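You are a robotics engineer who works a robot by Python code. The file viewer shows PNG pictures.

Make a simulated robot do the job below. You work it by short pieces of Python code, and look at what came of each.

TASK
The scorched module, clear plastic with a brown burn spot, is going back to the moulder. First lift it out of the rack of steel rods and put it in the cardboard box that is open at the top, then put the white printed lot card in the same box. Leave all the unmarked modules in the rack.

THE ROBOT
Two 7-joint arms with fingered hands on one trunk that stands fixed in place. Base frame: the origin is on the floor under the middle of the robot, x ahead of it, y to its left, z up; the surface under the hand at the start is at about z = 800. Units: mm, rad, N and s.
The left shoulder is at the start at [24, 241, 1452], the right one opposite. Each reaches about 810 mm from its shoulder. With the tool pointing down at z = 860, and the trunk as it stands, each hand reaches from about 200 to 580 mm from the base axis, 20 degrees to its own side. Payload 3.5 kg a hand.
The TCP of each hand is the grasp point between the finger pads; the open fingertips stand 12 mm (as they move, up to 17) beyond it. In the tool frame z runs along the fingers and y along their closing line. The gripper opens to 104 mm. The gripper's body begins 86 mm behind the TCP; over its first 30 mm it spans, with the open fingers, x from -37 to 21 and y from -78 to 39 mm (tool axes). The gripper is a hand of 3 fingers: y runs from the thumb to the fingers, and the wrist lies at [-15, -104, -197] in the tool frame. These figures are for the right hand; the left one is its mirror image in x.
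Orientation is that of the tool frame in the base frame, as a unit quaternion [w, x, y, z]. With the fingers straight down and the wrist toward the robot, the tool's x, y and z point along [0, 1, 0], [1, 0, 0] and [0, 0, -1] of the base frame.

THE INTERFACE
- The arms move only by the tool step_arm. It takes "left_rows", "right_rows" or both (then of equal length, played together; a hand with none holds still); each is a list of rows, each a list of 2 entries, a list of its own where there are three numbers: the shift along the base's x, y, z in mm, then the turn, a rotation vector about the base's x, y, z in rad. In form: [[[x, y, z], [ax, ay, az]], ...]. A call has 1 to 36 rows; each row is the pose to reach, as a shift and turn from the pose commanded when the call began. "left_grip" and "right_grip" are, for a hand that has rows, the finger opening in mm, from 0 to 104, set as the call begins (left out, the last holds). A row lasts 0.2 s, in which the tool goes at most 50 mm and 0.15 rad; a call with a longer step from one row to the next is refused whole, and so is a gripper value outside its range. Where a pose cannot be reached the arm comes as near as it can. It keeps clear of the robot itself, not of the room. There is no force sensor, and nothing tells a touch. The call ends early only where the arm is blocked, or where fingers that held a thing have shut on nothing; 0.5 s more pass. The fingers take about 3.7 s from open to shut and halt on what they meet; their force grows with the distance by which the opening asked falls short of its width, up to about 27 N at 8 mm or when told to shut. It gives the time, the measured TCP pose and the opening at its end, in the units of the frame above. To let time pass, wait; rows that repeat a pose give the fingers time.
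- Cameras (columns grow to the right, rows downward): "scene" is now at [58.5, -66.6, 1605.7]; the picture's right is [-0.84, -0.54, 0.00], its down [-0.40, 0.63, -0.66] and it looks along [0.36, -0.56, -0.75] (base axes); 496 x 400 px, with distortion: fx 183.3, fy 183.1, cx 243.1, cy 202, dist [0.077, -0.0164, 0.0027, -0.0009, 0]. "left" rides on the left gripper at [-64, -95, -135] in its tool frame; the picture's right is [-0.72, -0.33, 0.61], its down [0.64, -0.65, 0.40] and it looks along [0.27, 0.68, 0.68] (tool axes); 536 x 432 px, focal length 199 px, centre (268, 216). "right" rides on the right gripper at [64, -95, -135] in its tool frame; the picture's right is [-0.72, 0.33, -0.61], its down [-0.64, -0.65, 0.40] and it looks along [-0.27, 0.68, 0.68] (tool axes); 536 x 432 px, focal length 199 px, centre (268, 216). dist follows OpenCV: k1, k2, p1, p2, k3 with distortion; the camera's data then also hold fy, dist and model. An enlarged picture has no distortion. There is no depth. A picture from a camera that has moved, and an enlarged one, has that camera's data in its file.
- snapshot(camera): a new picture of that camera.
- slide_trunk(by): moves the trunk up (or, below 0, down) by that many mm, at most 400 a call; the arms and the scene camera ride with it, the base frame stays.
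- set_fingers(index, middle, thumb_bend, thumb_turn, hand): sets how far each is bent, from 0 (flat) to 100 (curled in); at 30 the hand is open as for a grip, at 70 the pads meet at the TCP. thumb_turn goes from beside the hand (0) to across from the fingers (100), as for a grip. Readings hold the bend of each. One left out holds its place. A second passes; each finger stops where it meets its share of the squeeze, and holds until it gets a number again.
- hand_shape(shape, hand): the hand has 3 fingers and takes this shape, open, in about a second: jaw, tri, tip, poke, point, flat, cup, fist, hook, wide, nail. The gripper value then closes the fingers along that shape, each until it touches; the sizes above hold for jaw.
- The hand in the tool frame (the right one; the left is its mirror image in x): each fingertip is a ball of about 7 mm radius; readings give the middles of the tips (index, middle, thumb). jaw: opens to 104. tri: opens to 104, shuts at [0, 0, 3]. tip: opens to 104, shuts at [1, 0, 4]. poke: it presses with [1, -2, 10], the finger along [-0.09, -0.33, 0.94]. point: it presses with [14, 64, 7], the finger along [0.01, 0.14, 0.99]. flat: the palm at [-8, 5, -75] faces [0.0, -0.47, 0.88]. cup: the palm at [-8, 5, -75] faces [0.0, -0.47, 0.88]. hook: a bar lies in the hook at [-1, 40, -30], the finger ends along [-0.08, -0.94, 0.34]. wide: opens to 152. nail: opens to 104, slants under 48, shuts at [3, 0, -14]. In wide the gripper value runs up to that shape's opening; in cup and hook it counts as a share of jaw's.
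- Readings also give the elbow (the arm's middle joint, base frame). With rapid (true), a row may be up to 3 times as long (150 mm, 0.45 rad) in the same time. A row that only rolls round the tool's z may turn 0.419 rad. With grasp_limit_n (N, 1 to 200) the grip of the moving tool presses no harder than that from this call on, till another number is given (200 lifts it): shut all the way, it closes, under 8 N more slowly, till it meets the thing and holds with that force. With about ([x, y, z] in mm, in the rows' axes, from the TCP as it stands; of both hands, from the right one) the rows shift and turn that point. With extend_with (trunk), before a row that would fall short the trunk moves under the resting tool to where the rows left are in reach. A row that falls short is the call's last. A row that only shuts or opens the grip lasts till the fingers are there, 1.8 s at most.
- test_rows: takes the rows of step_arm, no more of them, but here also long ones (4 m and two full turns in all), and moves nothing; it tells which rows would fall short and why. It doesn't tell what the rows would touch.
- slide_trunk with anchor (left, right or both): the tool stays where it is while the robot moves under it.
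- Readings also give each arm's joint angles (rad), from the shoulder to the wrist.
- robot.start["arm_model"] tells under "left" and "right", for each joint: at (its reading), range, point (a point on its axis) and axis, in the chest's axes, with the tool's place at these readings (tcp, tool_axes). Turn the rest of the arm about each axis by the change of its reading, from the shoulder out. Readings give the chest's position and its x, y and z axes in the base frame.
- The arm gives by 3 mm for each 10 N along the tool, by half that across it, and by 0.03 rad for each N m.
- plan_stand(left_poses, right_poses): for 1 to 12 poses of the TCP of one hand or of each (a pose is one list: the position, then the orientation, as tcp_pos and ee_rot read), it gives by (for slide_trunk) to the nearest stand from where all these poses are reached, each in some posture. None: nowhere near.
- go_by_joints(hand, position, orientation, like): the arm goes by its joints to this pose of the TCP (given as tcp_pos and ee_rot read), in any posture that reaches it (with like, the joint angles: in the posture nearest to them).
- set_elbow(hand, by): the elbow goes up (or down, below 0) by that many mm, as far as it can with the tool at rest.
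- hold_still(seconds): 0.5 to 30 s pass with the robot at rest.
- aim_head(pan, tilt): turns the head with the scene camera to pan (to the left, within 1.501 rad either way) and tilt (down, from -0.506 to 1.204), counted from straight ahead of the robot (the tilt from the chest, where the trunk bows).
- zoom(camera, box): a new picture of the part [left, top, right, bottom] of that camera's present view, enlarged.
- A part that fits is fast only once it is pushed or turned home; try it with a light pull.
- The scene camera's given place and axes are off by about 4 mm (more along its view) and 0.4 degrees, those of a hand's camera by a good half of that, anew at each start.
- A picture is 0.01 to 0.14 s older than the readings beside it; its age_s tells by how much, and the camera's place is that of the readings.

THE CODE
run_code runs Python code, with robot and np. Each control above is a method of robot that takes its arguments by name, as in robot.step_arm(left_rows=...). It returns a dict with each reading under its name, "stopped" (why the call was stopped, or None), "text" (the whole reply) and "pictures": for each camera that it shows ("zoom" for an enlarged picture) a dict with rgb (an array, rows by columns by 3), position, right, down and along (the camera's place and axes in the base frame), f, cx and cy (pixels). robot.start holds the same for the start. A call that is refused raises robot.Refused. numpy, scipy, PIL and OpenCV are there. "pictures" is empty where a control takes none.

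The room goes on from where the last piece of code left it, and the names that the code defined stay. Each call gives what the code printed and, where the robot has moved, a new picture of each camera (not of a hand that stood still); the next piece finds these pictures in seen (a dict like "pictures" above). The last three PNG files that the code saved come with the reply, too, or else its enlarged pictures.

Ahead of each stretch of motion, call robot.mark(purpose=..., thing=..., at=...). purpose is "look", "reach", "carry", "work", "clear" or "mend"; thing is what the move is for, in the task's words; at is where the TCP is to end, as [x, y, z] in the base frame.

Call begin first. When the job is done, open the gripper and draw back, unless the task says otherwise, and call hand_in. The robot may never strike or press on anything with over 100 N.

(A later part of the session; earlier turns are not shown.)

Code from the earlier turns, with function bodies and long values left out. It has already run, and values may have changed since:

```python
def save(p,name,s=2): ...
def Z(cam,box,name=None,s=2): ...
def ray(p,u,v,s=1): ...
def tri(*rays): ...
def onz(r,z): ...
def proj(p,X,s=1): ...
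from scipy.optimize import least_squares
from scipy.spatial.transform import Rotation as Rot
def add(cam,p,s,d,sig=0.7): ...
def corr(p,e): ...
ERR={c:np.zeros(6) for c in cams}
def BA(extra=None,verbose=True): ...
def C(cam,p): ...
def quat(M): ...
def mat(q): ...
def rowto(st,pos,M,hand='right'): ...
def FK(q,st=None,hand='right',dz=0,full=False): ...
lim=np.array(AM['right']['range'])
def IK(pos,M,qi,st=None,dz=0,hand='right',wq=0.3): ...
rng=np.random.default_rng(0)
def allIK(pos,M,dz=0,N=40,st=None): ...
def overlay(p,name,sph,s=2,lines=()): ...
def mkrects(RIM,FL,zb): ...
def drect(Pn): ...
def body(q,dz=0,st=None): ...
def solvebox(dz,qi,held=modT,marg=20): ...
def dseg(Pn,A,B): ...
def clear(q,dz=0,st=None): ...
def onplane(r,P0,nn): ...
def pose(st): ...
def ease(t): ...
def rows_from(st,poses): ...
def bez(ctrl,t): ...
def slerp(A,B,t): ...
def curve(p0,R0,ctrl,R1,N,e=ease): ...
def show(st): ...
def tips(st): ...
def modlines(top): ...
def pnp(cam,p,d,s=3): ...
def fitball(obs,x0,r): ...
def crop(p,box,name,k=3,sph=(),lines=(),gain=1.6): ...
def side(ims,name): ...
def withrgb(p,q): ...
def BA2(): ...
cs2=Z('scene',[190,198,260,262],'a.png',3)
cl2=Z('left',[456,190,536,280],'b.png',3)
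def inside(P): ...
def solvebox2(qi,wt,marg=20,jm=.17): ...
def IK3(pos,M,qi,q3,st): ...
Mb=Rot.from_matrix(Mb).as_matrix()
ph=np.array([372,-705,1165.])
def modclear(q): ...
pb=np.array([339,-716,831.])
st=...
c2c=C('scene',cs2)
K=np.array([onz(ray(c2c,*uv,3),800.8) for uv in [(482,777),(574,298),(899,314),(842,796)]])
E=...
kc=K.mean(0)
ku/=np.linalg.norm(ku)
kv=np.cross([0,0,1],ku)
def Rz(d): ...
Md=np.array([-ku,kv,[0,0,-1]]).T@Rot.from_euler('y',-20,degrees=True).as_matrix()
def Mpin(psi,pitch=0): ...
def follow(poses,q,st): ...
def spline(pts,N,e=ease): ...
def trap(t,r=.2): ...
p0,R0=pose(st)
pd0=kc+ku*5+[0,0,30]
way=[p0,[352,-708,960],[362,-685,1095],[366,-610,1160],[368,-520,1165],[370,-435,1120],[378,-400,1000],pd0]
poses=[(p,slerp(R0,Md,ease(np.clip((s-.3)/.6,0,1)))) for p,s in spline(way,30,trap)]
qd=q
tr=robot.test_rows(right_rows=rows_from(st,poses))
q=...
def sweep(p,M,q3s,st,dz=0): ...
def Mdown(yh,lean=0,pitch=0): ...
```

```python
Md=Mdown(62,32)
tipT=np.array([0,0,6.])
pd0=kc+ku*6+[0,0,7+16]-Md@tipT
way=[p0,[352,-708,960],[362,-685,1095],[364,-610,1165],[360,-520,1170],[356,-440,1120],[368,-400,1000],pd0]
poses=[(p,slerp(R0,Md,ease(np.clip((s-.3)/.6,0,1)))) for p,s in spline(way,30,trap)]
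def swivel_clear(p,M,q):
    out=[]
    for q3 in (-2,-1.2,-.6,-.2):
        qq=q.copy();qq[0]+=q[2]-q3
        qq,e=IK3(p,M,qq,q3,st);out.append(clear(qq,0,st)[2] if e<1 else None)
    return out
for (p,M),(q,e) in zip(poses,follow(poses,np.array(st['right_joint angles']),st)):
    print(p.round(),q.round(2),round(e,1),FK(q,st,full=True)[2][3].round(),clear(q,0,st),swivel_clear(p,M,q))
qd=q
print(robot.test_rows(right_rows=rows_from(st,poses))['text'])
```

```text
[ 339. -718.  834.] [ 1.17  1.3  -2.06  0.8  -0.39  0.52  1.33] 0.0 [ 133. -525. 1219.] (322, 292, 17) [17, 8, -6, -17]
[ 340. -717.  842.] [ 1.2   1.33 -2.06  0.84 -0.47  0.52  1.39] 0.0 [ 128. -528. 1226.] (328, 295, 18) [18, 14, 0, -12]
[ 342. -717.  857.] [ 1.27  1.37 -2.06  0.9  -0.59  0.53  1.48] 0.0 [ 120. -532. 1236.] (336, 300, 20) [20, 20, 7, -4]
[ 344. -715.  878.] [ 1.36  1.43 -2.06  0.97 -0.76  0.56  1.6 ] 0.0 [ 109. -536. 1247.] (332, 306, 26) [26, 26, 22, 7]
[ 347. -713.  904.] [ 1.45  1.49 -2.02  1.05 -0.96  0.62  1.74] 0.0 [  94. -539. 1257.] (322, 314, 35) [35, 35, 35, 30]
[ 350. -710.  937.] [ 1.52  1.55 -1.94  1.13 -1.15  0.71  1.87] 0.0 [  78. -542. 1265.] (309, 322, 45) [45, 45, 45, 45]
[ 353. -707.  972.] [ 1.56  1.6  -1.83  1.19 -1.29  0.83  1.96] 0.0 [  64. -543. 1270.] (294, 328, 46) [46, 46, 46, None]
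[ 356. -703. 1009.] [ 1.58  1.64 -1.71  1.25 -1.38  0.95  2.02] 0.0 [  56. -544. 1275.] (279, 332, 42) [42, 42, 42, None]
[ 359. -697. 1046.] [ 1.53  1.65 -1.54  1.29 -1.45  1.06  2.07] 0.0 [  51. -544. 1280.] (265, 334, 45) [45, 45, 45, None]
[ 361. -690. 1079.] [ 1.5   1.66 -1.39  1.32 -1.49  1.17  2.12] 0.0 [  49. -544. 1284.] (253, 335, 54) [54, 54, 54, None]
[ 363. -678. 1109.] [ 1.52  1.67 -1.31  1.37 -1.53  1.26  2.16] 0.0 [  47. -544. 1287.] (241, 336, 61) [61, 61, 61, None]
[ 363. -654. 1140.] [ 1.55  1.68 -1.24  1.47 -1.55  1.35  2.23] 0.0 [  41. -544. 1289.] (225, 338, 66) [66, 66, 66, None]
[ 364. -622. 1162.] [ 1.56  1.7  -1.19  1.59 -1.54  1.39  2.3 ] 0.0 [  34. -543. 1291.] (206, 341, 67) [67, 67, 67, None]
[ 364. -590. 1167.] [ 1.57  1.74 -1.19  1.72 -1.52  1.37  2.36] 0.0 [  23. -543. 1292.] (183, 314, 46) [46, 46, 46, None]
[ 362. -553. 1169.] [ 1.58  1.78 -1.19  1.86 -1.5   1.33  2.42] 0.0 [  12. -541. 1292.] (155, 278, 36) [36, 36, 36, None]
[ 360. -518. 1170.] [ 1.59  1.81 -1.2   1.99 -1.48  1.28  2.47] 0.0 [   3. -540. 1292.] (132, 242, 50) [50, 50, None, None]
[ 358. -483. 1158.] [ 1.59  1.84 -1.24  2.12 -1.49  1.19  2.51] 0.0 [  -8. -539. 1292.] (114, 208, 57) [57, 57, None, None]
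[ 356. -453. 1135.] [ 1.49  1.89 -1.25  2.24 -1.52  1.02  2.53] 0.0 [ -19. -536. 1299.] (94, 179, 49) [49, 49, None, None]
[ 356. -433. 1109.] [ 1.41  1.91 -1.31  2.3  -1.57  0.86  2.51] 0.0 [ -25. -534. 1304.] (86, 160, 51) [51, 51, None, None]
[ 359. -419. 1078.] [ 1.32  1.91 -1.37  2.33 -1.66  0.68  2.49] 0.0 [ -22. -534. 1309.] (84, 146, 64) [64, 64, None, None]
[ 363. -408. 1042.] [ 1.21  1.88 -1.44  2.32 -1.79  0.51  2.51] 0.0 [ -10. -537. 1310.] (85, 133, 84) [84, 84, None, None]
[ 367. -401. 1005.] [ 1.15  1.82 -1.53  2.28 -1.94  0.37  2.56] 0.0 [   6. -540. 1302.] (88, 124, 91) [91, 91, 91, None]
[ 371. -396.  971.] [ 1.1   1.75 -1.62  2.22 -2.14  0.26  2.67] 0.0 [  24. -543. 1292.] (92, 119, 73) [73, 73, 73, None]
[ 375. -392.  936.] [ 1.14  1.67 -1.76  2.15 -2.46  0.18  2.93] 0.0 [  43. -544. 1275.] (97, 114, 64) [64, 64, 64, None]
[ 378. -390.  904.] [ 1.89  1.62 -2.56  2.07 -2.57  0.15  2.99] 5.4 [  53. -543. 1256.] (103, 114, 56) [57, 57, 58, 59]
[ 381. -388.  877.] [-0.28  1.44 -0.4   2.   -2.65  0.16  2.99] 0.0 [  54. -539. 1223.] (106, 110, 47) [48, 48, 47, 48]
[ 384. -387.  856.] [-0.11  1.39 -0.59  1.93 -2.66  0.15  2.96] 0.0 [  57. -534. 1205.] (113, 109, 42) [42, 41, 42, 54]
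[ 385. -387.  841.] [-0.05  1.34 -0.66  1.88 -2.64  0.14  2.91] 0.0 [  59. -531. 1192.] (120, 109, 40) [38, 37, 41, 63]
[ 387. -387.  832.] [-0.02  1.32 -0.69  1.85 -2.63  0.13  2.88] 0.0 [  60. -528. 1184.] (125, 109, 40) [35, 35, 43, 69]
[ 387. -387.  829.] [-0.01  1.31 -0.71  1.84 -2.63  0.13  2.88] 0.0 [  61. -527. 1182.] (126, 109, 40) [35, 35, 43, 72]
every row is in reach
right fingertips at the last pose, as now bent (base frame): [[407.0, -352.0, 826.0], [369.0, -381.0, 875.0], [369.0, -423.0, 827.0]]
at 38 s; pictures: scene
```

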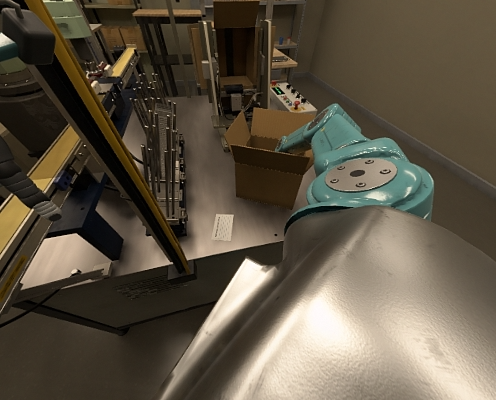

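```python
kend=np.array([312.5,-333.5,800.8])
for yh,lean in ((75,20),(80,28),(88,25),(88,35),(100,35),(100,45)):
    print(yh,lean)
    for c,dy in ((kc,0),(kend,20)):
        M=Mdown(yh+dy,lean);o=[]
        for qi in ([.8,1.3,-1.5,1.7,-1.5,.5,1.5],[.1,1.2,-.6,1.7,-1.5,.5,1.5],[-.1,.9,-.1,1.7,-1.5,.8,1.5]):
            q,e=IK3(c+[0,0,12],M,np.array(qi),qi[2],st);o.append(str(q[4:].round(2))+str(clear(q,0,st)))
        print('   ',*o)
```

```text
75 20
    [-0.77  0.34  1.14](135, 99, 15) [-1.29  0.57  1.46](135, 99, 27) [-1.63  0.89  1.51](135, 99, 51)
    [-0.86  0.42  0.96](194, 89, 30) [-1.23  0.62  1.19](194, 89, 40) [-1.54  0.96  1.27](194, 89, 83)
80 28
    [-0.43  0.28  0.64](144, 99, 15) [-1.12  0.46  1.14](144, 99, 29) [-1.52  0.78  1.28](144, 99, 57)
    [-0.58  0.4   0.51](208, 92, 28) [-1.03  0.55  0.84](208, 92, 40) [-1.41  0.86  1.01](208, 92, 81)
88 25
    [-0.59  0.48  0.75](147, 98, 8) [-1.12  0.69  1.07](147, 98, 23) [-1.51  1.    1.17](147, 98, 39)
    [-0.76  0.57  0.64](196, 99, 24) [-1.13  0.77  0.86](196, 99, 36) [-1.47  1.09  0.98](196, 99, 75)
88 35
    [-0.14  0.37  0.18](150, 98, 11) [-0.86  0.5   0.71](150, 98, 29) [-1.35  0.78  0.95](150, 98, 53)
    [-0.38  0.49  0.14](218, 98, 22) [-0.85  0.62  0.48](218, 98, 38) [-1.27  0.9   0.7 ](218, 98, 78)
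100 35
    [-0.34  0.61  0.24](160, 101, 2) [-0.9   0.77  0.59](160, 101, 23) [-1.33  1.04  0.76](160, 101, 30)
    [-0.56  0.71  0.18](209, 109, 15) [-0.96  0.88  0.43](209, 109, 33) [-1.33  1.18  0.59](209, 109, 63)
100 45
    [ 0.01  0.61 -0.22](159, 101, 4) [-0.61  0.69  0.2 ](159, 101, 29) [-1.12  0.92  0.47](159, 101, 34)
    [-0.26  0.73 -0.23](215, 109, 13) [-0.71  0.84  0.08](215, 109, 38) [-1.14  1.09  0.3 ](215, 109, 59)
at 38 s; pictures: none, as the robot has not moved
```

```python
def PS(p,M): return robot.plan_stand(right_poses=[list(map(float,list(p)+quat(M)))])['text']
for psi in (-30,-20,-10,0): print(psi,PS([277,-303,801],Mpin(psi)),PS(np.array([277,-303,801])-45*Mpin(psi)[:,2],Mpin(psi)))
for yh,lean in ((29,35),(29,45),(40,45)):
    print(yh,lean)
    for c,dy in ((kc,0),(kend,20)):
        M=Mdown(yh+dy,lean);print('  ',PS(c+[0,0,12],M))
        for qi in ([.5,1.3,-1.5,1.9,2,.6,-1],[-.1,1.2,-.8,1.9,2,.6,-1],[-.5,.9,-.3,1.9,2,.4,-1]):
            q,e=IK3(c+[0,0,12],M,np.array(qi),qi[2],st);print('      ',q.round(2),round(e,1),FK(q,st,full=True)[2][[3,5]].round().tolist(),clear(q,0,st))
```

```text
-30 by: 0.0 by: 0.0
-20 by: 0.0 by: 0.0
-10 by: 0.0 by: 0.0
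0 by: 0.0 by: 0.0
29 35
   by: 0.0
       [ 0.61  1.21 -1.5   1.96  2.81  0.88 -2.12] 0.0 [[116.0, -513.0, 1166.0], [246.0, -345.0, 983.0]] (115, 104, 49)
       [ 0.05  1.11 -0.8   1.96  2.88  0.8  -2.45] 0.0 [[63.0, -501.0, 1126.0], [246.0, -345.0, 983.0]] (115, 104, 77)
       [-0.25  0.83 -0.3   1.96  3.03  0.73 -2.95] 0.0 [[5.0, -457.0, 1071.0], [247.0, -345.0, 983.0]] (115, 104, 147)
   by: 0.0
       [ 0.4   1.31 -1.5   2.11  2.45  0.74 -2.12] 0.0 [[82.0, -525.0, 1181.0], [168.0, -346.0, 983.0]] (173, 77, 70)
       [-0.2   1.23 -0.8   2.11  2.56  0.62 -2.38] 0.0 [[34.0, -518.0, 1158.0], [168.0, -346.0, 983.0]] (173, 77, 99)
       [-0.54  0.98 -0.3   2.11  2.87  0.49 -2.93] 0.0 [[-32.0, -486.0, 1120.0], [168.0, -346.0, 983.0]] (173, 77, 153)
29 45
   by: 0.0
       [ 0.55  1.13 -1.5   1.94  2.66  1.07 -2.16] 0.0 [[119.0, -502.0, 1143.0], [233.0, -321.0, 963.0]] (118, 96, 44)
       [ 0.    1.01 -0.8   1.94  2.65  0.93 -2.47] 0.0 [[54.0, -486.0, 1101.0], [233.0, -321.0, 963.0]] (118, 96, 91)
       [-0.28  0.7  -0.3   1.94  2.73  0.75 -2.94] 0.0 [[-10.0, -430.0, 1049.0], [233.0, -321.0, 963.0]] (118, 96, 154)
   by: 0.0
       [ 0.32  1.24 -1.5   2.08  2.28  0.93 -2.15] 0.0 [[79.0, -517.0, 1158.0], [147.0, -328.0, 963.0]] (173, 77, 67)
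       [-0.26  1.14 -0.8   2.08  2.31  0.74 -2.37] 0.0 [[18.0, -506.0, 1136.0], [147.0, -328.0, 963.0]] (173, 77, 115)
       [-0.58  0.85 -0.3   2.08  2.5   0.49 -2.83] 0.0 [[-57.0, -462.0, 1100.0], [147.0, -328.0, 963.0]] (173, 77, 192)
40 45
   by: 0.0
       [ 0.53  1.21 -1.5   1.93  2.52  0.86 -2.14] 0.0 [[107.0, -513.0, 1160.0], [224.0, -351.0, 963.0]] (125, 100, 51)
       [-0.03  1.11 -0.8   1.93  2.58  0.71 -2.45] 0.0 [[51.0, -501.0, 1124.0], [224.0, -351.0, 963.0]] (125, 100, 87)
       [-0.33  0.83 -0.3   1.93  2.79  0.55 -2.98] 0.0 [[-10.0, -457.0, 1075.0], [224.0, -351.0, 963.0]] (125, 100, 143)
   by: 0.0
       [ 0.32  1.31 -1.5   2.04  2.11  0.72 -2.06] 0.0 [[75.0, -525.0, 1177.0], [149.0, -360.0, 963.0]] (180, 76, 73)
       [-0.27  1.23 -0.8   2.04  2.14  0.55 -2.25] 0.0 [[25.0, -518.0, 1158.0], [149.0, -360.0, 963.0]] (180, 76, 107)
       [-0.6   0.98 -0.3   2.04  2.42  0.31 -2.73] 0.0 [[-41.0, -486.0, 1125.0], [149.0, -360.0, 963.0]] (180, 76, 160)
at 38 s; pictures: scene
```

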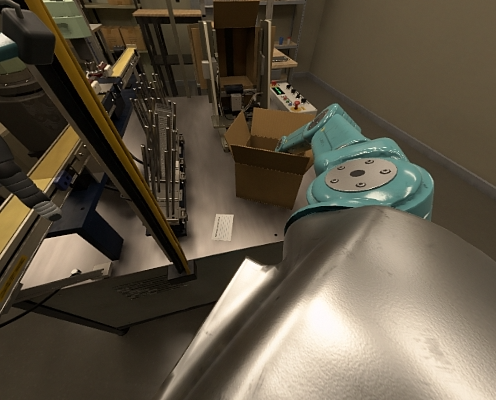

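```python
Md=Mdown(40,42)
pd0=kc+ku*6+[0,0,7+20]-Md@tipT
qd,e=IK3(pd0,Md,np.array([0,1.1,-.8,1.93,-.56,-.7,.7]),-.8,st);print(qd.round(2),e)
best=None
for W,Mw in (([358,-480,1160],Mdown(40,28,8)),([350,-450,1140],Mdown(42,32,4)),([345,-440,1100],Mdown(42,35,0)),([345,-470,1150],Mdown(45,35,0)),([335,-490,1160],Mdown(45,35,0))):
    way=[p0,[352,-708,960],[362,-685,1095],[360,-610,1165],[352,-530,1172],W]
    poses=[(p,slerp(R0,Mw,ease(np.clip((s-.45)/.55,0,1)))) for p,s in spline(way,20,trap)]
    fq=follow(poses,np.array(st['right_joint angles']),st);qw=fq[-1][0]
    print(W,qw.round(2),np.min([clear(q,0,st) for q,e in fq[4:]],0))
    path=[qw+(qd-qw)*t for t in np.linspace(0,1,13)]
    print('    ',np.min([clear(q,0,st) for q in path],0),[FK(q,st)[0].round().tolist() for q in path[2::2]])
```

```text
[-0.    1.19 -0.8   2.   -0.44 -0.7   0.68] 7.783488889950751e-08
[358, -480, 1160] [ 1.57  1.88 -1.23  2.21 -1.59  1.13  2.62] [112 204  41]
     [-12  19  53] [[405.0, -403.0, 1129.0], [440.0, -336.0, 1101.0], [468.0, -299.0, 1068.0], [483.0, -300.0, 1015.0], [465.0, -334.0, 932.0], [387.0, -385.0, 832.0]]
[350, -450, 1140] [ 1.49  1.98 -1.28  2.38 -1.71  0.91  2.71] [ 94 177  41]
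     [-16   9  55] [[389.0, -381.0, 1115.0], [421.0, -323.0, 1094.0], [451.0, -293.0, 1065.0], [471.0, -298.0, 1015.0], [458.0, -335.0, 934.0], [387.0, -385.0, 832.0]]
[345, -440, 1100] [ 1.43  2.05 -1.46  2.47 -2.    0.65  2.85] [ 99 169  41]
     [-6 15 54] [[374.0, -379.0, 1079.0], [404.0, -327.0, 1063.0], [434.0, -299.0, 1042.0], [456.0, -303.0, 1000.0], [449.0, -337.0, 928.0], [387.0, -385.0, 832.0]]
[345, -470, 1150] [ 1.57  2.08 -1.36  2.34 -1.58  0.8   2.46] [108 199  41]
     [-12  46  47] [[393.0, -411.0, 1134.0], [432.0, -359.0, 1111.0], [463.0, -327.0, 1076.0], [478.0, -325.0, 1019.0], [460.0, -348.0, 934.0], [387.0, -385.0, 832.0]]
[335, -490, 1160] [ 1.57  2.12 -1.33  2.28 -1.46  0.82  2.33] [128 221  41]
     [-15  64  48] [[391.0, -433.0, 1147.0], [436.0, -381.0, 1121.0], [469.0, -347.0, 1081.0], [482.0, -339.0, 1020.0], [461.0, -356.0, 934.0], [387.0, -385.0, 832.0]]
at 38 s; pictures: none, as the robot has not moved
```

```python
for Md in (Mdown(40,42),Mdown(48,42)):
  pd0=kc+ku*6+[0,0,7+20]-Md@tipT
  qd,e=IK3(pd0,Md,np.array([0,1.1,-.8,1.93,-.56,-.7,.7]),-.9,st);print(qd.round(2),e,clear(qd,0,st))
  for W,Mw in (([345,-410,950],Mdown(68,32)),([350,-405,900],Mdown(70,32)),([335,-410,920],Mdown(72,34))):
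    way=[p0,[352,-708,960],[362,-685,1095],[362,-610,1165],[356,-520,1170],[350,-440,1110],W]
    poses=[(p,slerp(R0,Mw,ease(np.clip((s-.35)/.6,0,1)))) for p,s in spline(way,26,trap)]
    fq=follow(poses,np.array(st['right_joint angles']),st);qw=fq[-1][0]
    print(W,qw.round(2),np.min([clear(q,0,st) for q,e in fq[4:]],0),'q4max',max(q[3] for q,e in fq).round(2))
    for q3 in (-2,-1.4,-.6):
        qq=qw.copy();qq[0]+=qq[2]-q3;qq,e=IK3(np.array(W),Mw,qq,q3,st)
        path=[qq+(qd-qq)*t for t in np.linspace(0,1,13)]
        print('    ',qq.round(2),np.min([clear(q,0,st) for q in path],0),[FK(q,st)[0].round().tolist() for q in path[3::3]])
```

```text
[ 0.07  1.21 -0.9   2.   -0.46 -0.72  0.74] 7.61830756866089e-07 (117, 104, 71)
[345, -410, 950] [ 1.15  1.8  -1.77  2.15 -1.21  0.17  1.58] [ 97 134  38] q4max 2.26
     [ 1.44  1.82 -2.    2.15 -1.35  0.24  1.69] [33 73 43] [[393.0, -383.0, 953.0], [426.0, -359.0, 936.0], [430.0, -357.0, 895.0], [387.0, -385.0, 832.0]]
     [ 0.72  1.8  -1.4   2.15 -0.64  0.08  1.05] [76 98 43] [[380.0, -394.0, 927.0], [401.0, -381.0, 901.0], [405.0, -378.0, 869.0], [387.0, -385.0, 832.0]]
     [-0.49  2.15 -0.6   2.15 -1.57 -0.54  2.24] [117 104  40] [[368.0, -442.0, 943.0], [377.0, -458.0, 918.0], [381.0, -441.0, 876.0], [387.0, -385.0, 832.0]]
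[350, -405, 900] [ 1.21  1.67 -1.95  2.02 -0.51  0.08  0.82] [ 96 127  36] q4max 2.26
     [ 1.26  1.67 -2.    2.02 -0.58  0.08  0.88] [80 88 41] [[383.0, -393.0, 891.0], [404.0, -376.0, 877.0], [407.0, -369.0, 857.0], [387.0, -385.0, 832.0]]
     [ 0.62  1.66 -1.4   2.02  0.27  0.07  0.06] [117 102  41] [[357.0, -395.0, 868.0], [368.0, -388.0, 847.0], [380.0, -383.0, 835.0], [387.0, -385.0, 832.0]]
     [-0.28  1.74 -0.6   2.02  1.2   0.18 -0.8 ] [117 104  42] [[317.0, -398.0, 856.0], [312.0, -401.0, 825.0], [338.0, -401.0, 814.0], [387.0, -385.0, 832.0]]
[335, -410, 920] [ 1.28  1.77 -1.99  2.08 -0.58  0.14  0.82] [ 96 136  36] q4max 2.26
     [ 1.29  1.77 -2.    2.08 -0.6   0.14  0.83] [78 91 37] [[375.0, -403.0, 910.0], [402.0, -383.0, 891.0], [408.0, -372.0, 865.0], [387.0, -385.0, 832.0]]
     [ 0.59  1.75 -1.4   2.08  0.52  0.13 -0.22] [117 103  37] [[339.0, -398.0, 878.0], [352.0, -390.0, 849.0], [371.0, -385.0, 834.0], [387.0, -385.0, 832.0]]
     [-0.47  1.96 -0.6   2.08  1.41  0.45 -0.95] [117 104  37] [[287.0, -397.0, 872.0], [277.0, -400.0, 830.0], [314.0, -402.0, 810.0], [387.0, -385.0, 832.0]]
[ 0.06  1.27 -0.9   1.97 -0.54 -0.55  0.78] 1.0040728354132518e-06 (120, 105, 62)
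[345, -410, 950] [ 1.15  1.8  -1.77  2.15 -1.21  0.17  1.58] [ 97 134  38] q4max 2.26
     [ 1.44  1.82 -2.    2.15 -1.35  0.24  1.69] [53 80 43] [[384.0, -390.0, 947.0], [412.0, -367.0, 927.0], [418.0, -362.0, 888.0], [387.0, -386.0, 832.0]]
     [ 0.72  1.8  -1.4   2.15 -0.64  0.08  1.05] [ 87 101  43] [[374.0, -396.0, 925.0], [392.0, -385.0, 898.0], [397.0, -380.0, 867.0], [387.0, -386.0, 832.0]]
     [-0.49  2.15 -0.6   2.15 -1.57 -0.54  2.24] [120 105  38] [[363.0, -445.0, 939.0], [369.0, -458.0, 911.0], [375.0, -440.0, 872.0], [387.0, -386.0, 832.0]]
[350, -405, 900] [ 1.21  1.67 -1.95  2.02 -0.51  0.08  0.82] [ 96 127  36] q4max 2.26
     [ 1.26  1.67 -2.    2.02 -0.58  0.08  0.88] [93 94 41] [[377.0, -396.0, 890.0], [395.0, -381.0, 874.0], [399.0, -373.0, 854.0], [387.0, -386.0, 832.0]]
     [ 0.62  1.66 -1.4   2.02  0.27  0.07  0.06] [120 105  41] [[356.0, -397.0, 871.0], [366.0, -390.0, 850.0], [377.0, -386.0, 837.0], [387.0, -386.0, 832.0]]
     [-0.28  1.74 -0.6   2.02  1.2   0.18 -0.8 ] [120 105  42] [[322.0, -400.0, 861.0], [318.0, -403.0, 832.0], [342.0, -403.0, 819.0], [387.0, -386.0, 832.0]]
[335, -410, 920] [ 1.28  1.77 -1.99  2.08 -0.58  0.14  0.82] [ 96 136  36] q4max 2.26
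     [ 1.29  1.77 -2.    2.08 -0.6   0.14  0.83] [91 96 37] [[368.0, -406.0, 908.0], [392.0, -388.0, 888.0], [400.0, -376.0, 862.0], [387.0, -386.0, 832.0]]
     [ 0.59  1.75 -1.4   2.08  0.52  0.13 -0.22] [120 105  37] [[338.0, -400.0, 882.0], [351.0, -393.0, 853.0], [369.0, -388.0, 837.0], [387.0, -386.0, 832.0]]
     [-0.47  1.96 -0.6   2.08  1.41  0.45 -0.95] [120 105  37] [[292.0, -398.0, 877.0], [283.0, -402.0, 837.0], [317.0, -404.0, 816.0], [387.0, -386.0, 832.0]]
at 38 s; pictures: none, as the robot has not moved
```

```python
W=np.array([342,-412,955.]);Mw=Mdown(70,27)
way=[p0,[352,-708,960],[362,-685,1095],[362,-610,1168],[356,-520,1176],[350,-440,1115],W]
poses=[(p,slerp(R0,Mw,ease(np.clip((s-.35)/.6,0,1)))) for p,s in spline(way,26,trap)]
fq=follow(poses,np.array(st['right_joint angles']),st);cm=np.min([clear(q,0,st) for q,e in fq[4:]],0);print(fq[-1][0].round(2),cm)
rows=rows_from(st,poses);tx=robot.test_rows(right_rows=rows)['text'];print(tx)
if 'every row' in tx and cm.min()>28:
    robot.mark(purpose='reach',thing='white printed lot card',at=[387,-385,812])
    st=robot.step_arm(right_rows=rows,right_grip=28);show(st)
    print(clear(np.array(st['right_joint angles']),0,st))
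```

```text
[ 1.17  1.8  -1.71  2.1  -1.07  0.33  1.5 ] [ 96 136  33]
every row is in reach
right fingertips at the last pose, as now bent (base frame): [[357.0, -374.0, 952.0], [327.0, -410.0, 1003.0], [329.0, -450.0, 953.0]]
{'t': 43.2, 'stopped': None, 'right_tcp_pos': [341.4, -411.3, 956.1], 'right_ee_rot': [0.231, 0.166, 0.958, -0.043], 'right_opening': 25.6, 'right_bend': [58.0, 93.0, 60.0, 100.0], 'right_fingertips': [[0.4, 21.1, 3.9], [-9.3, -4.2, -47.2], [0.1, -21.8, 3.3]], 'right_joint angles': [1.813, 1.869, -2.227, 2.103, -1.337, 0.499, 1.677], 'right_elbow': [-16.8, -536.0, 1255.4]}
(136, 137, 35)
at 43 s; pictures: scene, right
```

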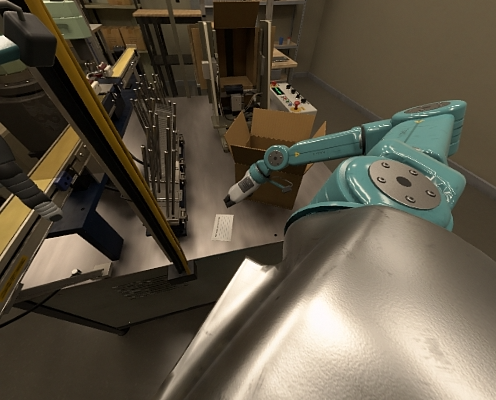

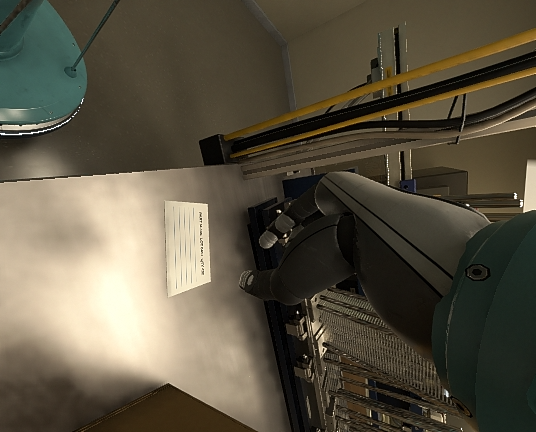

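```python
rc1=Z('right',[120,160,260,305],'a.png',3)
qq=np.array(st['right_joint angles'])
for yh,lean in ((40,42),(48,42),(52,45)):
  Md=Mdown(yh,lean)
  pd0=kc+ku*6+[0,0,7+20]-Md@tipT
  for q3 in (-.8,-1.2,-1.6):
    qd,e=IK3(pd0,Md,np.array([-q3-.8,1.1,q3,1.93,-.56,-.7,.7]),q3,st)
    path=[qq+(qd-qq)*t for t in np.linspace(0,1,13)]
    print(yh,lean,qd.round(2),clear(qd,0,st),np.min([clear(q,0,st) for q in path],0),[FK(q,st)[0].round().tolist() for q in path[3::3]])
```

```text
40 42 [-0.01  1.18 -0.8   1.98 -0.44 -0.69  0.68] (117, 104, 78) [15 63 35] [[394.0, -393.0, 969.0], [437.0, -356.0, 954.0], [444.0, -346.0, 908.0], [387.0, -385.0, 832.0]]
40 42 [ 0.32  1.25 -1.2   1.98 -0.5  -0.76  0.87] (117, 104, 61) [39 89 35] [[387.0, -399.0, 962.0], [424.0, -377.0, 945.0], [432.0, -368.0, 901.0], [387.0, -385.0, 832.0]]
40 42 [ 0.66  1.27 -1.6   1.98 -0.54 -0.82  1.01] (117, 104, 55) [ 54 100  35] [[383.0, -397.0, 956.0], [416.0, -383.0, 937.0], [423.0, -378.0, 894.0], [387.0, -385.0, 832.0]]
48 42 [-0.02  1.24 -0.8   1.95 -0.52 -0.53  0.72] (120, 105, 67) [38 69 35] [[385.0, -401.0, 963.0], [422.0, -367.0, 944.0], [431.0, -353.0, 900.0], [387.0, -386.0, 832.0]]
48 42 [ 0.31  1.3  -1.2   1.95 -0.61 -0.6   0.91] (120, 105, 55) [59 94 34] [[378.0, -405.0, 956.0], [410.0, -386.0, 936.0], [419.0, -374.0, 894.0], [387.0, -386.0, 832.0]]
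48 42 [ 0.65  1.31 -1.6   1.95 -0.66 -0.65  1.05] (120, 105, 50) [ 71 103  34] [[375.0, -404.0, 951.0], [403.0, -391.0, 929.0], [411.0, -383.0, 889.0], [387.0, -386.0, 832.0]]
52 45 [-0.04  1.24 -0.8   1.93 -0.68 -0.49  0.79] (121, 106, 68) [48 71 34] [[382.0, -405.0, 959.0], [417.0, -372.0, 937.0], [426.0, -354.0, 895.0], [386.0, -386.0, 832.0]]
52 45 [ 0.28  1.3  -1.2   1.93 -0.76 -0.57  0.97] (121, 106, 55) [67 95 32] [[376.0, -410.0, 952.0], [406.0, -391.0, 930.0], [415.0, -376.0, 889.0], [386.0, -386.0, 832.0]]
52 45 [ 0.62  1.32 -1.6   1.93 -0.8  -0.64  1.09] (121, 106, 49) [ 79 104  33] [[373.0, -408.0, 947.0], [399.0, -396.0, 923.0], [407.0, -386.0, 884.0], [386.0, -386.0, 832.0]]
at 43 s; pictures: a.png
```

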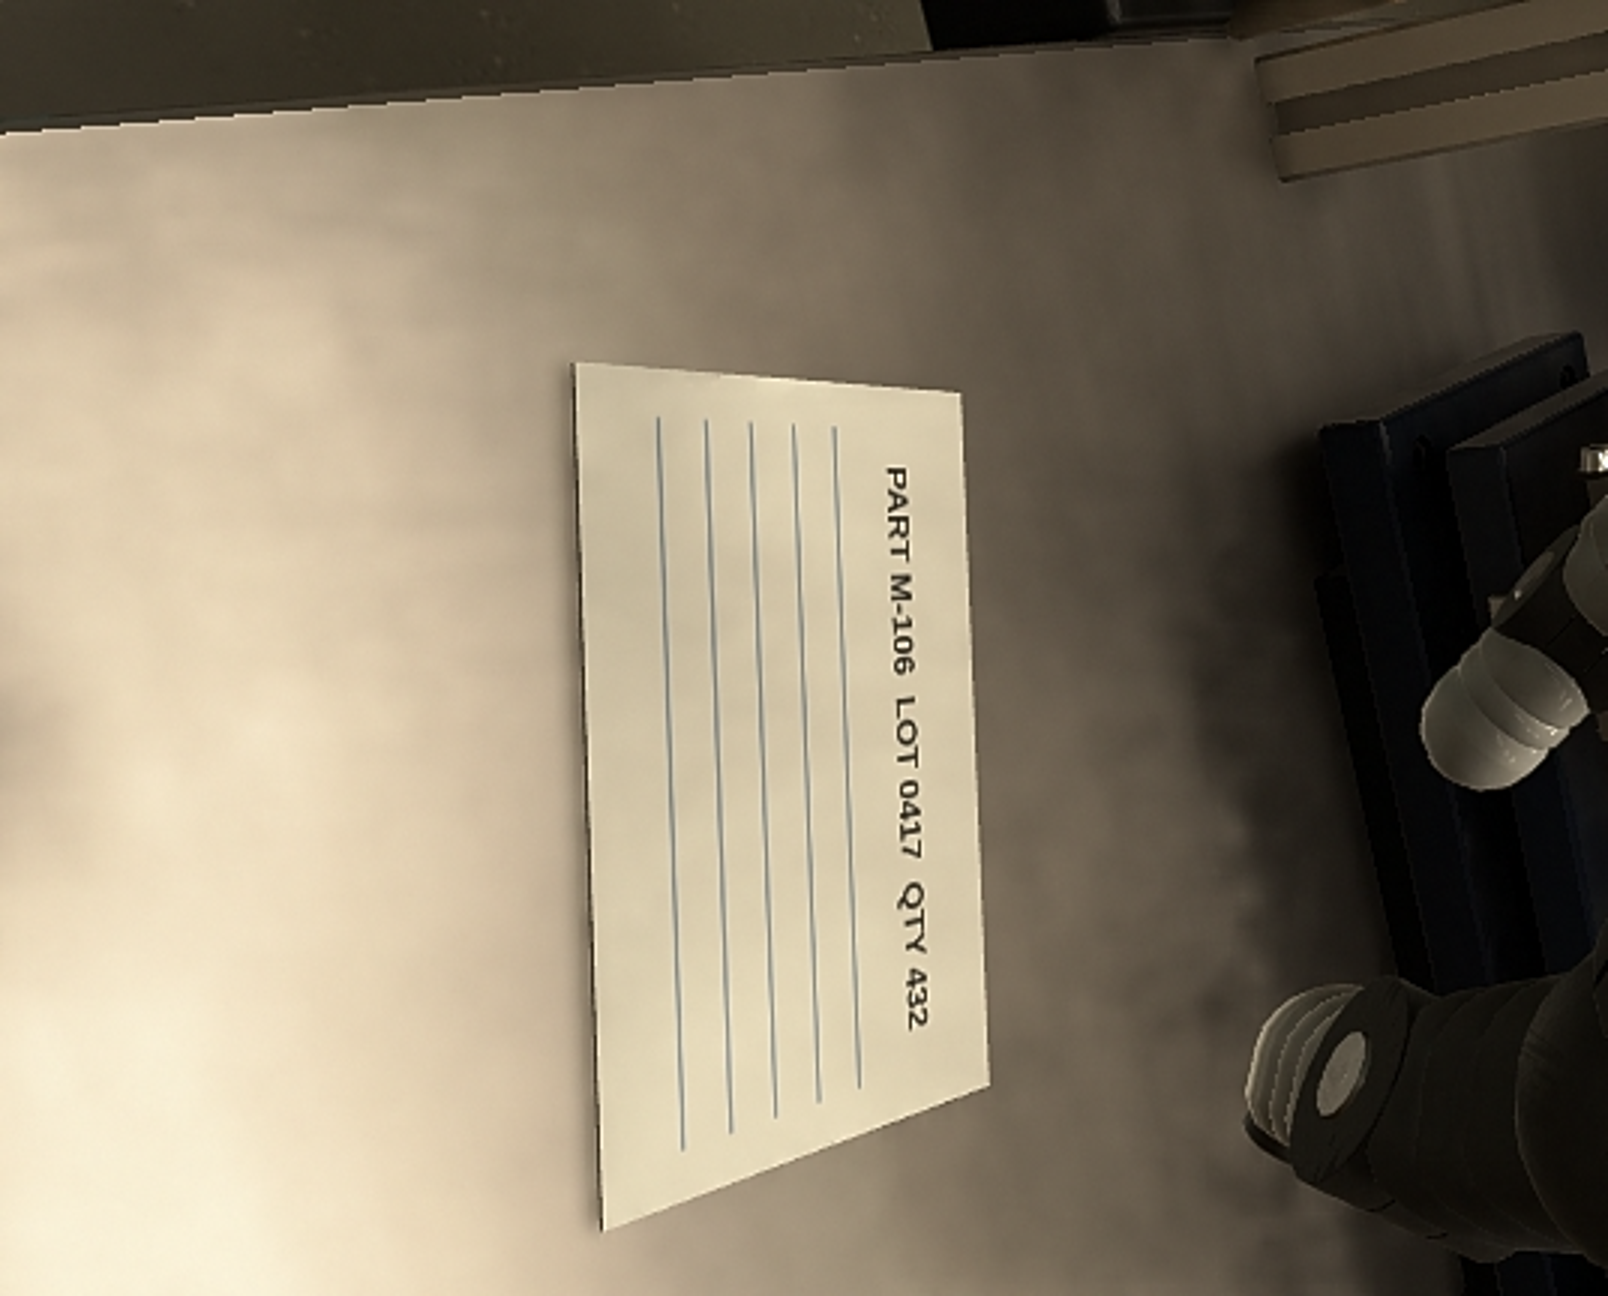

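```python
add('right',rc1,3,dict(k1=(961,392),k2=(990,1084),k3=(605,1232),k4=(575,362),l1a=(834,426),l1b=(860,1088),l5a=(658,416),l5b=(684,1151)))
add('scene',cs2,3,dict(k1=(482,777),k2=(574,298),k3=(899,314),k4=(842,796),l1a=(625,753),l1b=(695,330),l5a=(783,761),l5b=(839,337)))
X=BA2()
K=np.array([X[k] for k in ('k1','k2','k3','k4')]);print(K.round(1));kc=K.mean(0)
E=np.array([onz(ray(C('right',rc1),*uv,3),kc[2]-1) for uv in [(0,132),(600,88),(1200,38)]]);print(E[:,0]-E[:,1])
Md=Mdown(48,42);pd0=kc+ku*6+[0,0,7+18]-Md@tipT
qd,e=IK3(pd0,Md,np.array([.6,1.3,-1.5,1.95,-.65,-.64,1.0]),-1.55,st);print(qd.round(2),pd0)
assert abs(kc[2]-801)<4
st=robot.go_by_joints(hand='right',position=list(map(float,pd0)),orientation=list(map(float,quat(Md))),like=list(map(float,qd)));show(st)
rc2=Z('right',[170,170,320,320],'a.png',3)
sc2=Z('scene',[195,200,255,250],'b.png',3)
```

```text
scene [ 0.397 -4.008  1.756 -0.003  0.004  0.004]
left [ 0.16   1.706 -3.421 -0.001  0.003 -0.001]
right [-0.71  -0.474  1.058  0.001  0.    -0.   ]
rms 0.6012461676156328
[[ 387.9 -309.6  800.1]
 [ 450.  -420.7  799.7]
 [ 383.6 -457.7  799.5]
 [ 321.6 -346.6  800.2]]
[612.1 612.9 612.4]
[ 0.6   1.31 -1.55  1.94 -0.67 -0.65  1.04] [ 385.718 -386.227  829.306]
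{'t': 45.9, 'stopped': None, 'right_tcp_pos': [386.0, -387.5, 830.4], 'right_ee_rot': [0.334, 0.333, 0.872, -0.128], 'right_opening': 25.6, 'right_bend': [58.0, 93.0, 60.0, 100.0], 'right_fingertips': [[0.4, 21.1, 3.9], [-9.3, -4.2, -47.2], [0.1, -21.8, 3.3]], 'right_joint angles': [0.552, 1.314, -1.489, 1.946, -0.658, -0.632, 1.018], 'right_elbow': [99.8, -524.4, 1190.0]}
at 46 s; pictures: scene, right, a.png, b.png
```

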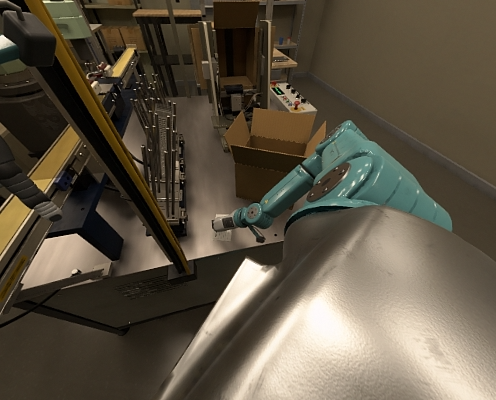

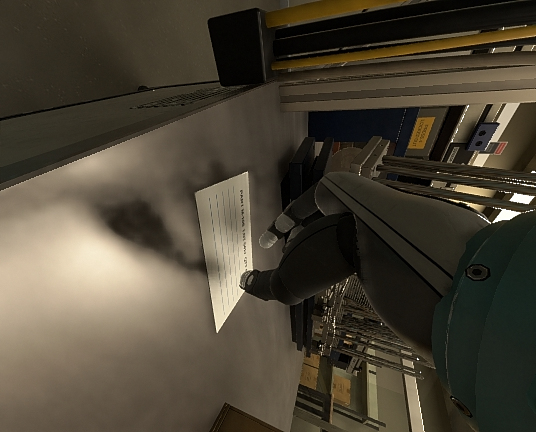

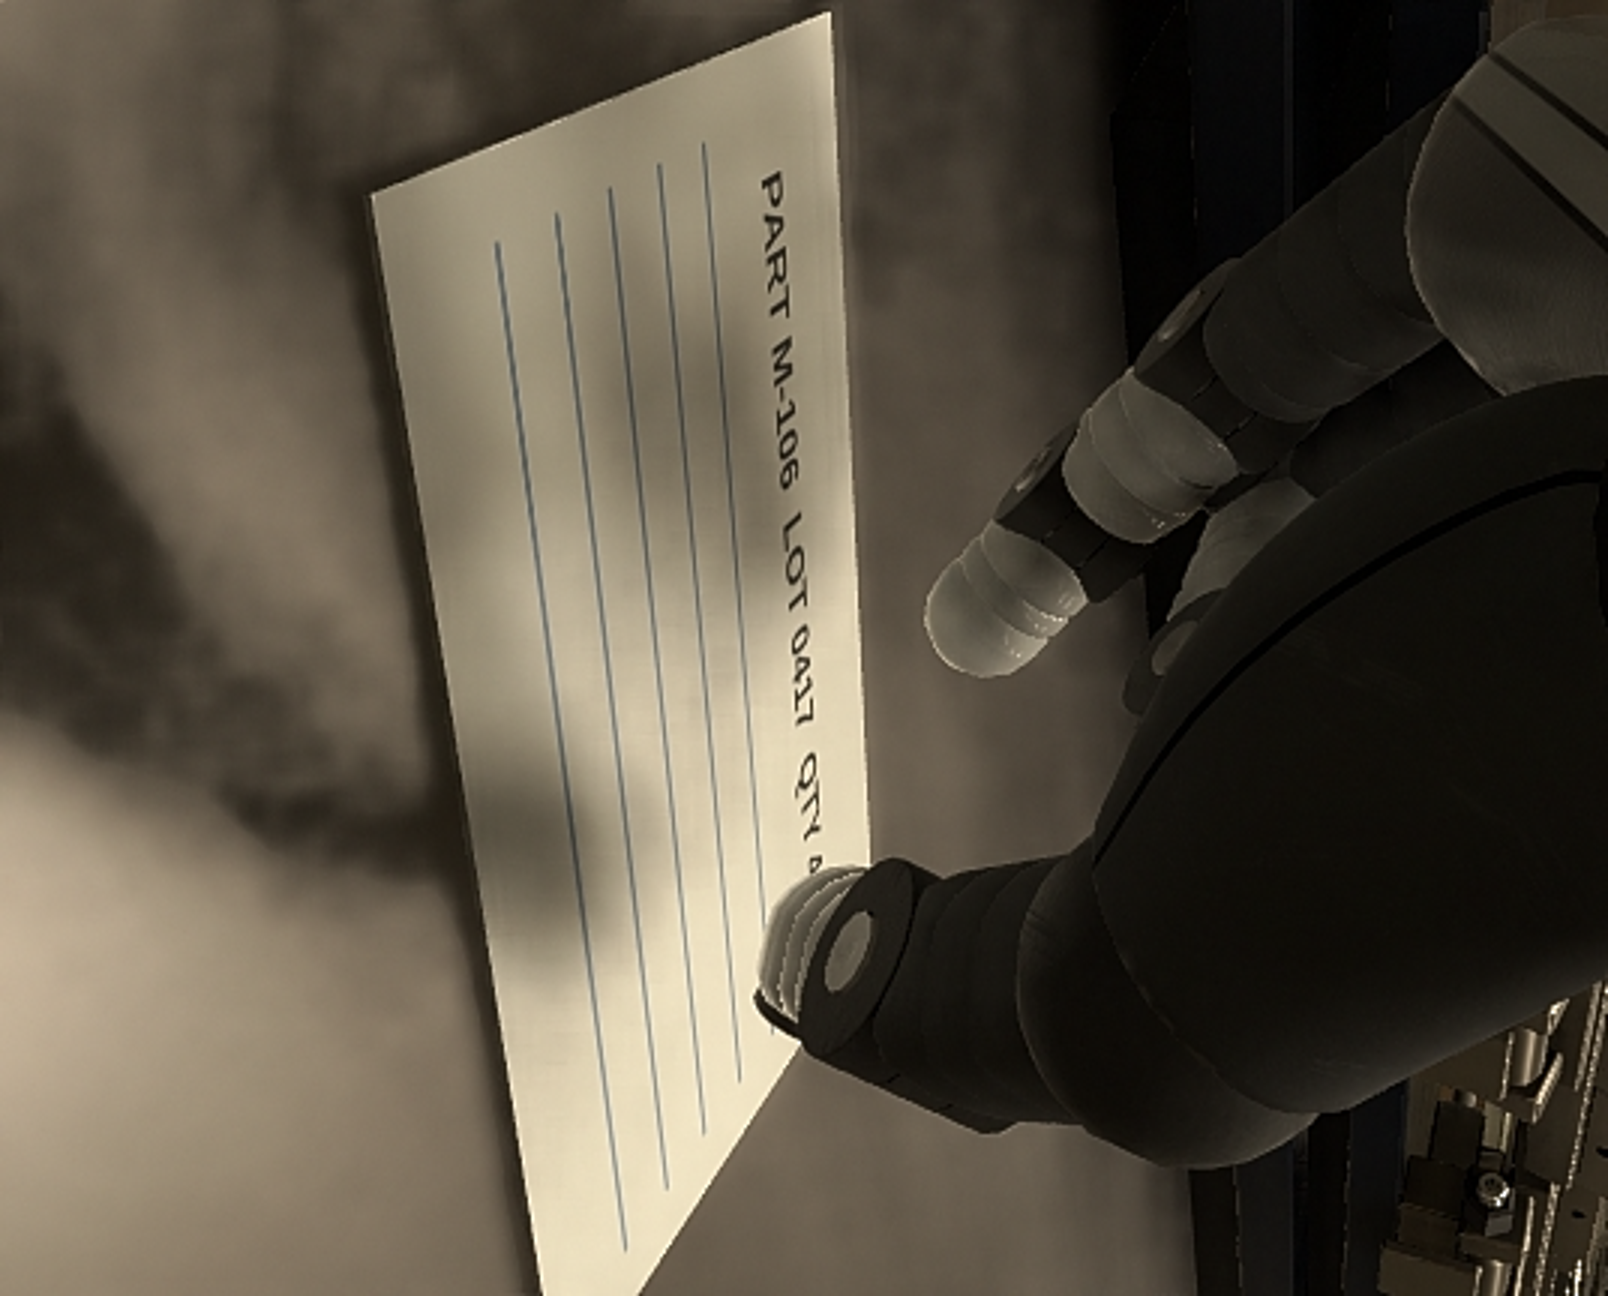

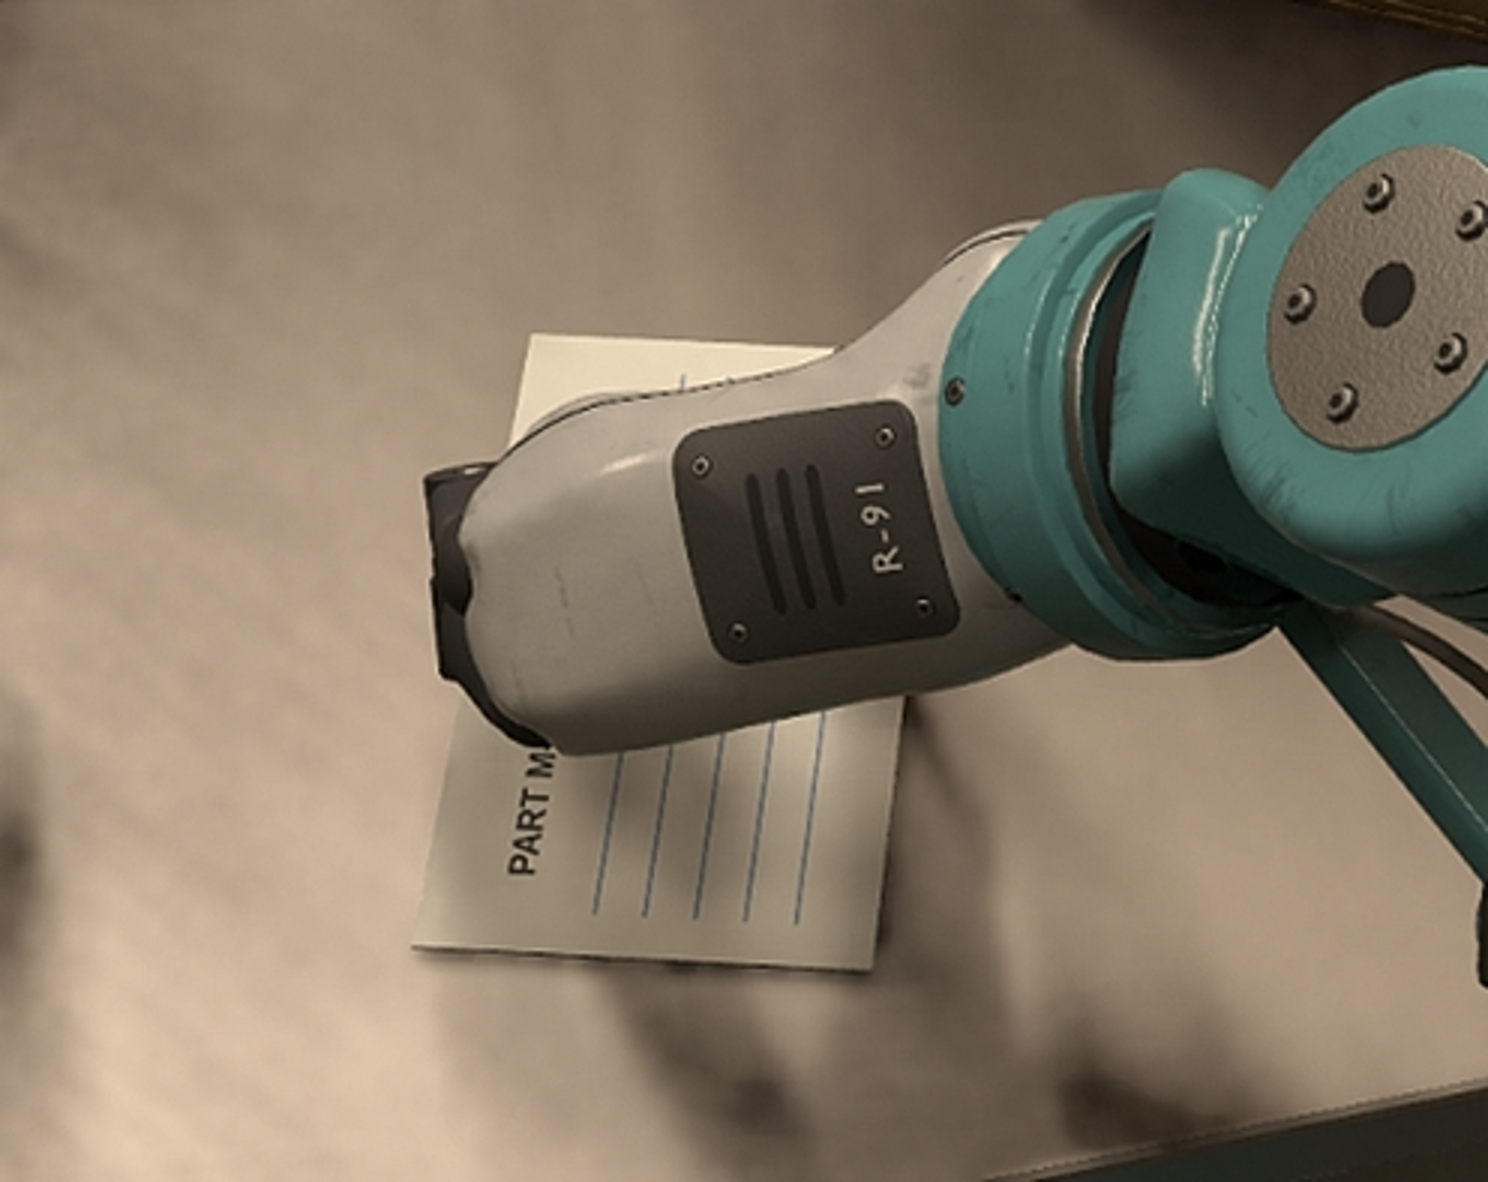

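```python
def pnpW(p,d,Xw,s=3,cam='right'):
    pc=corr(p,ERR[cam])
    def f(e):
        q=corr(pc,e);return np.concatenate([(proj(q,Xw[k],s)-uv)/2 for k,uv in d.items()]+[e[:3]/3,e[3:]/.003])
    so=least_squares(f,np.zeros(6),x_scale=[1,1,1,.002,.002,.002]);print(so.x.round(3),np.abs(so.fun[:-6]).max().round(1));return corr(pc,so.x)
pq=pnpW(rc2,dict(k1=(830,11),k4=(371,195),l1a=(703,142),l5a=(496,241),l5b=(627,1252)),X)
p,M=pose(st);dcam=pq['position']-C('right',rc2)['position'];print('cam shift',dcam)
ti=onplane(ray(pq,982,621,3),p+dcam+M[:,1]*19.5,M[:,1]);tt=onplane(ray(pq,834,948,3),p+dcam-M[:,1]*20.2,M[:,1])
print(ti,tt,M.T@(ti-p-dcam),M.T@(tt-p-dcam),tips(st))
ku=(K[1]+K[2]-K[0]-K[3]);ku[2]=0;ku/=np.linalg.norm(ku);print(np.degrees(np.arctan2(ku[1],ku[0])))
dz=(kc[2]+7-2.5)-(ti[2]+tt[2])/2;print('dz',dz)
kend=np.array([313.,-334,kc[2]]);turn=19
press=[(p+[0,0,dz*t],M) for t in (.3,.65,.9,1)]
pc_=press[-1][0]
drag=[(kc+(kend-kc)*s+Rz(turn*s)@(pc_-kc),Rz(turn*s)@M) for s in [trap(t,.25) for t in np.arange(1,13)/12]]
ku2=Rz(turn)@ku;Mp=Mpin(-10);pp=kend-ku2*46-Mp@[0,0,5]
loop=curve(*drag[-1],[drag[-1][0]+[-10,5,60],pp-Mp[:,2]*90+[0,0,50],pp-Mp[:,2]*45],Mp,17)
allp=press[-1:]+drag[1::2]+loop+[(pp,Mp)]
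print(robot.test_rows(right_rows=rows_from(st,allp))['text'])
for (pz,Mz),(q,e) in zip(allp,follow(allp,np.array(st['right_joint angles']),st)): print(pz.round(),q.round(2),round(e,1),FK(q,st,full=True)[2][[3,5]].round().tolist(),clear(q,0,st))
```

```text
[ 0.199 -0.614  0.646  0.002 -0.     0.002] 0.6
cam shift [ 0.594  0.685 -0.105]
[ 400.431 -373.035  824.52 ] [ 376.047 -404.491  823.41 ] [ 3.013 19.5    5.036] [  1.691 -20.2     7.757] [[ 401.788 -373.316  827.215]
 [ 364.87  -374.187  871.731]
 [ 373.051 -405.169  827.895]]
-60.82606465392755
dz -19.617718779823463
every row is in reach
right fingertips at the last pose, as now bent (base frame): [[278.0, -302.0, 778.0], [229.0, -284.0, 803.0], [276.0, -302.0, 821.0]]
[ 386. -388.  811.] [ 0.53  1.27 -1.5   1.87 -0.72 -0.63  1.08] 0.0 [[100.0, -520.0, 1178.0], [227.0, -385.0, 968.0]] (133, 107, 52)
[ 381. -384.  811.] [ 0.52  1.27 -1.5   1.88 -0.76 -0.62  1.09] 0.0 [[98.0, -521.0, 1179.0], [221.0, -385.0, 968.0]] (137, 105, 52)
[ 366. -374.  811.] [ 0.5   1.3  -1.51  1.91 -0.85 -0.6   1.12] 0.0 [[93.0, -523.0, 1183.0], [207.0, -386.0, 968.0]] (144, 101, 54)
[ 350. -363.  811.] [ 0.47  1.31 -1.52  1.94 -0.95 -0.58  1.15] 0.0 [[87.0, -525.0, 1187.0], [193.0, -386.0, 968.0]] (154, 89, 56)
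[ 334. -351.  811.] [ 0.44  1.33 -1.53  1.96 -1.05 -0.56  1.18] 0.0 [[82.0, -527.0, 1190.0], [179.0, -387.0, 968.0]] (166, 82, 59)
[ 320. -341.  811.] [ 0.41  1.35 -1.53  1.98 -1.14 -0.54  1.21] 0.0 [[78.0, -528.0, 1193.0], [167.0, -387.0, 968.0]] (180, 79, 63)
[ 314. -338.  811.] [ 0.4   1.35 -1.54  1.98 -1.17 -0.53  1.22] 0.0 [[77.0, -528.0, 1194.0], [163.0, -387.0, 968.0]] (185, 79, 64)
[ 314. -337.  813.] [ 0.41  1.35 -1.55  1.99 -1.15 -0.54  1.18] 0.0 [[77.0, -529.0, 1195.0], [163.0, -386.0, 970.0]] (185, 79, 64)
[ 313. -337.  817.] [ 0.44  1.36 -1.58  2.03 -1.08 -0.55  1.07] 0.0 [[78.0, -530.0, 1198.0], [161.0, -381.0, 976.0]] (186, 80, 65)
[ 310. -336.  824.] [ 0.52  1.37 -1.67  2.07 -0.99 -0.58  0.92] 0.0 [[81.0, -531.0, 1203.0], [158.0, -374.0, 984.0]] (189, 81, 67)
[ 305. -333.  831.] [ 0.57  1.38 -1.73  2.13 -0.9  -0.63  0.72] 0.0 [[83.0, -531.0, 1206.0], [153.0, -364.0, 993.0]] (194, 85, 71)
[ 296. -330.  838.] [ 0.58  1.38 -1.76  2.19 -0.81 -0.7   0.51] 0.0 [[83.0, -531.0, 1206.0], [144.0, -352.0, 1000.0]] (203, 89, 77)
[ 285. -325.  844.] [ 0.57  1.37 -1.79  2.24 -0.75 -0.8   0.3 ] 0.0 [[83.0, -530.0, 1202.0], [131.0, -337.0, 1005.0]] (216, 94, 81)
[ 272. -320.  847.] [ 0.54  1.33 -1.82  2.28 -0.73 -0.91  0.1 ] 0.0 [[84.0, -527.0, 1192.0], [116.0, -320.0, 1006.0]] (232, 103, 78)
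[ 258. -314.  847.] [ 0.5   1.28 -1.84  2.3  -0.74 -1.04 -0.08] 0.0 [[85.0, -522.0, 1178.0], [98.0, -304.0, 1003.0]] (250, 113, 70)
[ 245. -308.  845.] [ 0.44  1.22 -1.85  2.29 -0.76 -1.16 -0.24] 0.0 [[85.0, -515.0, 1160.0], [81.0, -288.0, 996.0]] (263, 125, 64)
[ 234. -303.  841.] [ 0.37  1.16 -1.84  2.26 -0.79 -1.27 -0.4 ] 0.0 [[82.0, -506.0, 1140.0], [65.0, -274.0, 985.0]] (269, 136, 64)
[ 225. -299.  834.] [ 0.32  1.09 -1.84  2.21 -0.82 -1.35 -0.53] 0.0 [[79.0, -496.0, 1123.0], [51.0, -263.0, 971.0]] (274, 145, 68)
[ 221. -296.  827.] [ 0.29  1.04 -1.84  2.15 -0.85 -1.41 -0.65] 0.0 [[76.0, -486.0, 1108.0], [42.0, -254.0, 955.0]] (278, 152, 75)
[ 220. -294.  819.] [ 0.27  0.99 -1.84  2.08 -0.86 -1.44 -0.75] 0.0 [[75.0, -478.0, 1097.0], [37.0, -249.0, 940.0]] (279, 155, 82)
[ 222. -294.  812.] [ 0.27  0.96 -1.85  2.02 -0.87 -1.47 -0.82] 0.0 [[76.0, -471.0, 1088.0], [35.0, -246.0, 926.0]] (278, 156, 86)
[ 225. -294.  805.] [ 0.28  0.93 -1.86  1.97 -0.87 -1.49 -0.87] 0.0 [[79.0, -465.0, 1082.0], [36.0, -246.0, 915.0]] (276, 156, 89)
[ 228. -294.  801.] [ 0.28  0.91 -1.87  1.94 -0.87 -1.49 -0.9 ] 0.0 [[81.0, -462.0, 1079.0], [37.0, -245.0, 907.0]] (274, 156, 91)
[ 229. -295.  800.] [ 0.29  0.91 -1.87  1.93 -0.87 -1.49 -0.91] 0.0 [[82.0, -461.0, 1078.0], [38.0, -246.0, 904.0]] (273, 155, 92)
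[ 274. -302.  800.] [ 0.36  0.93 -1.81  1.92 -0.79 -1.39 -0.94] 0.0 [[96.0, -466.0, 1086.0], [82.0, -253.0, 904.0]] (231, 131, 79)
at 46 s; pictures: scene
```

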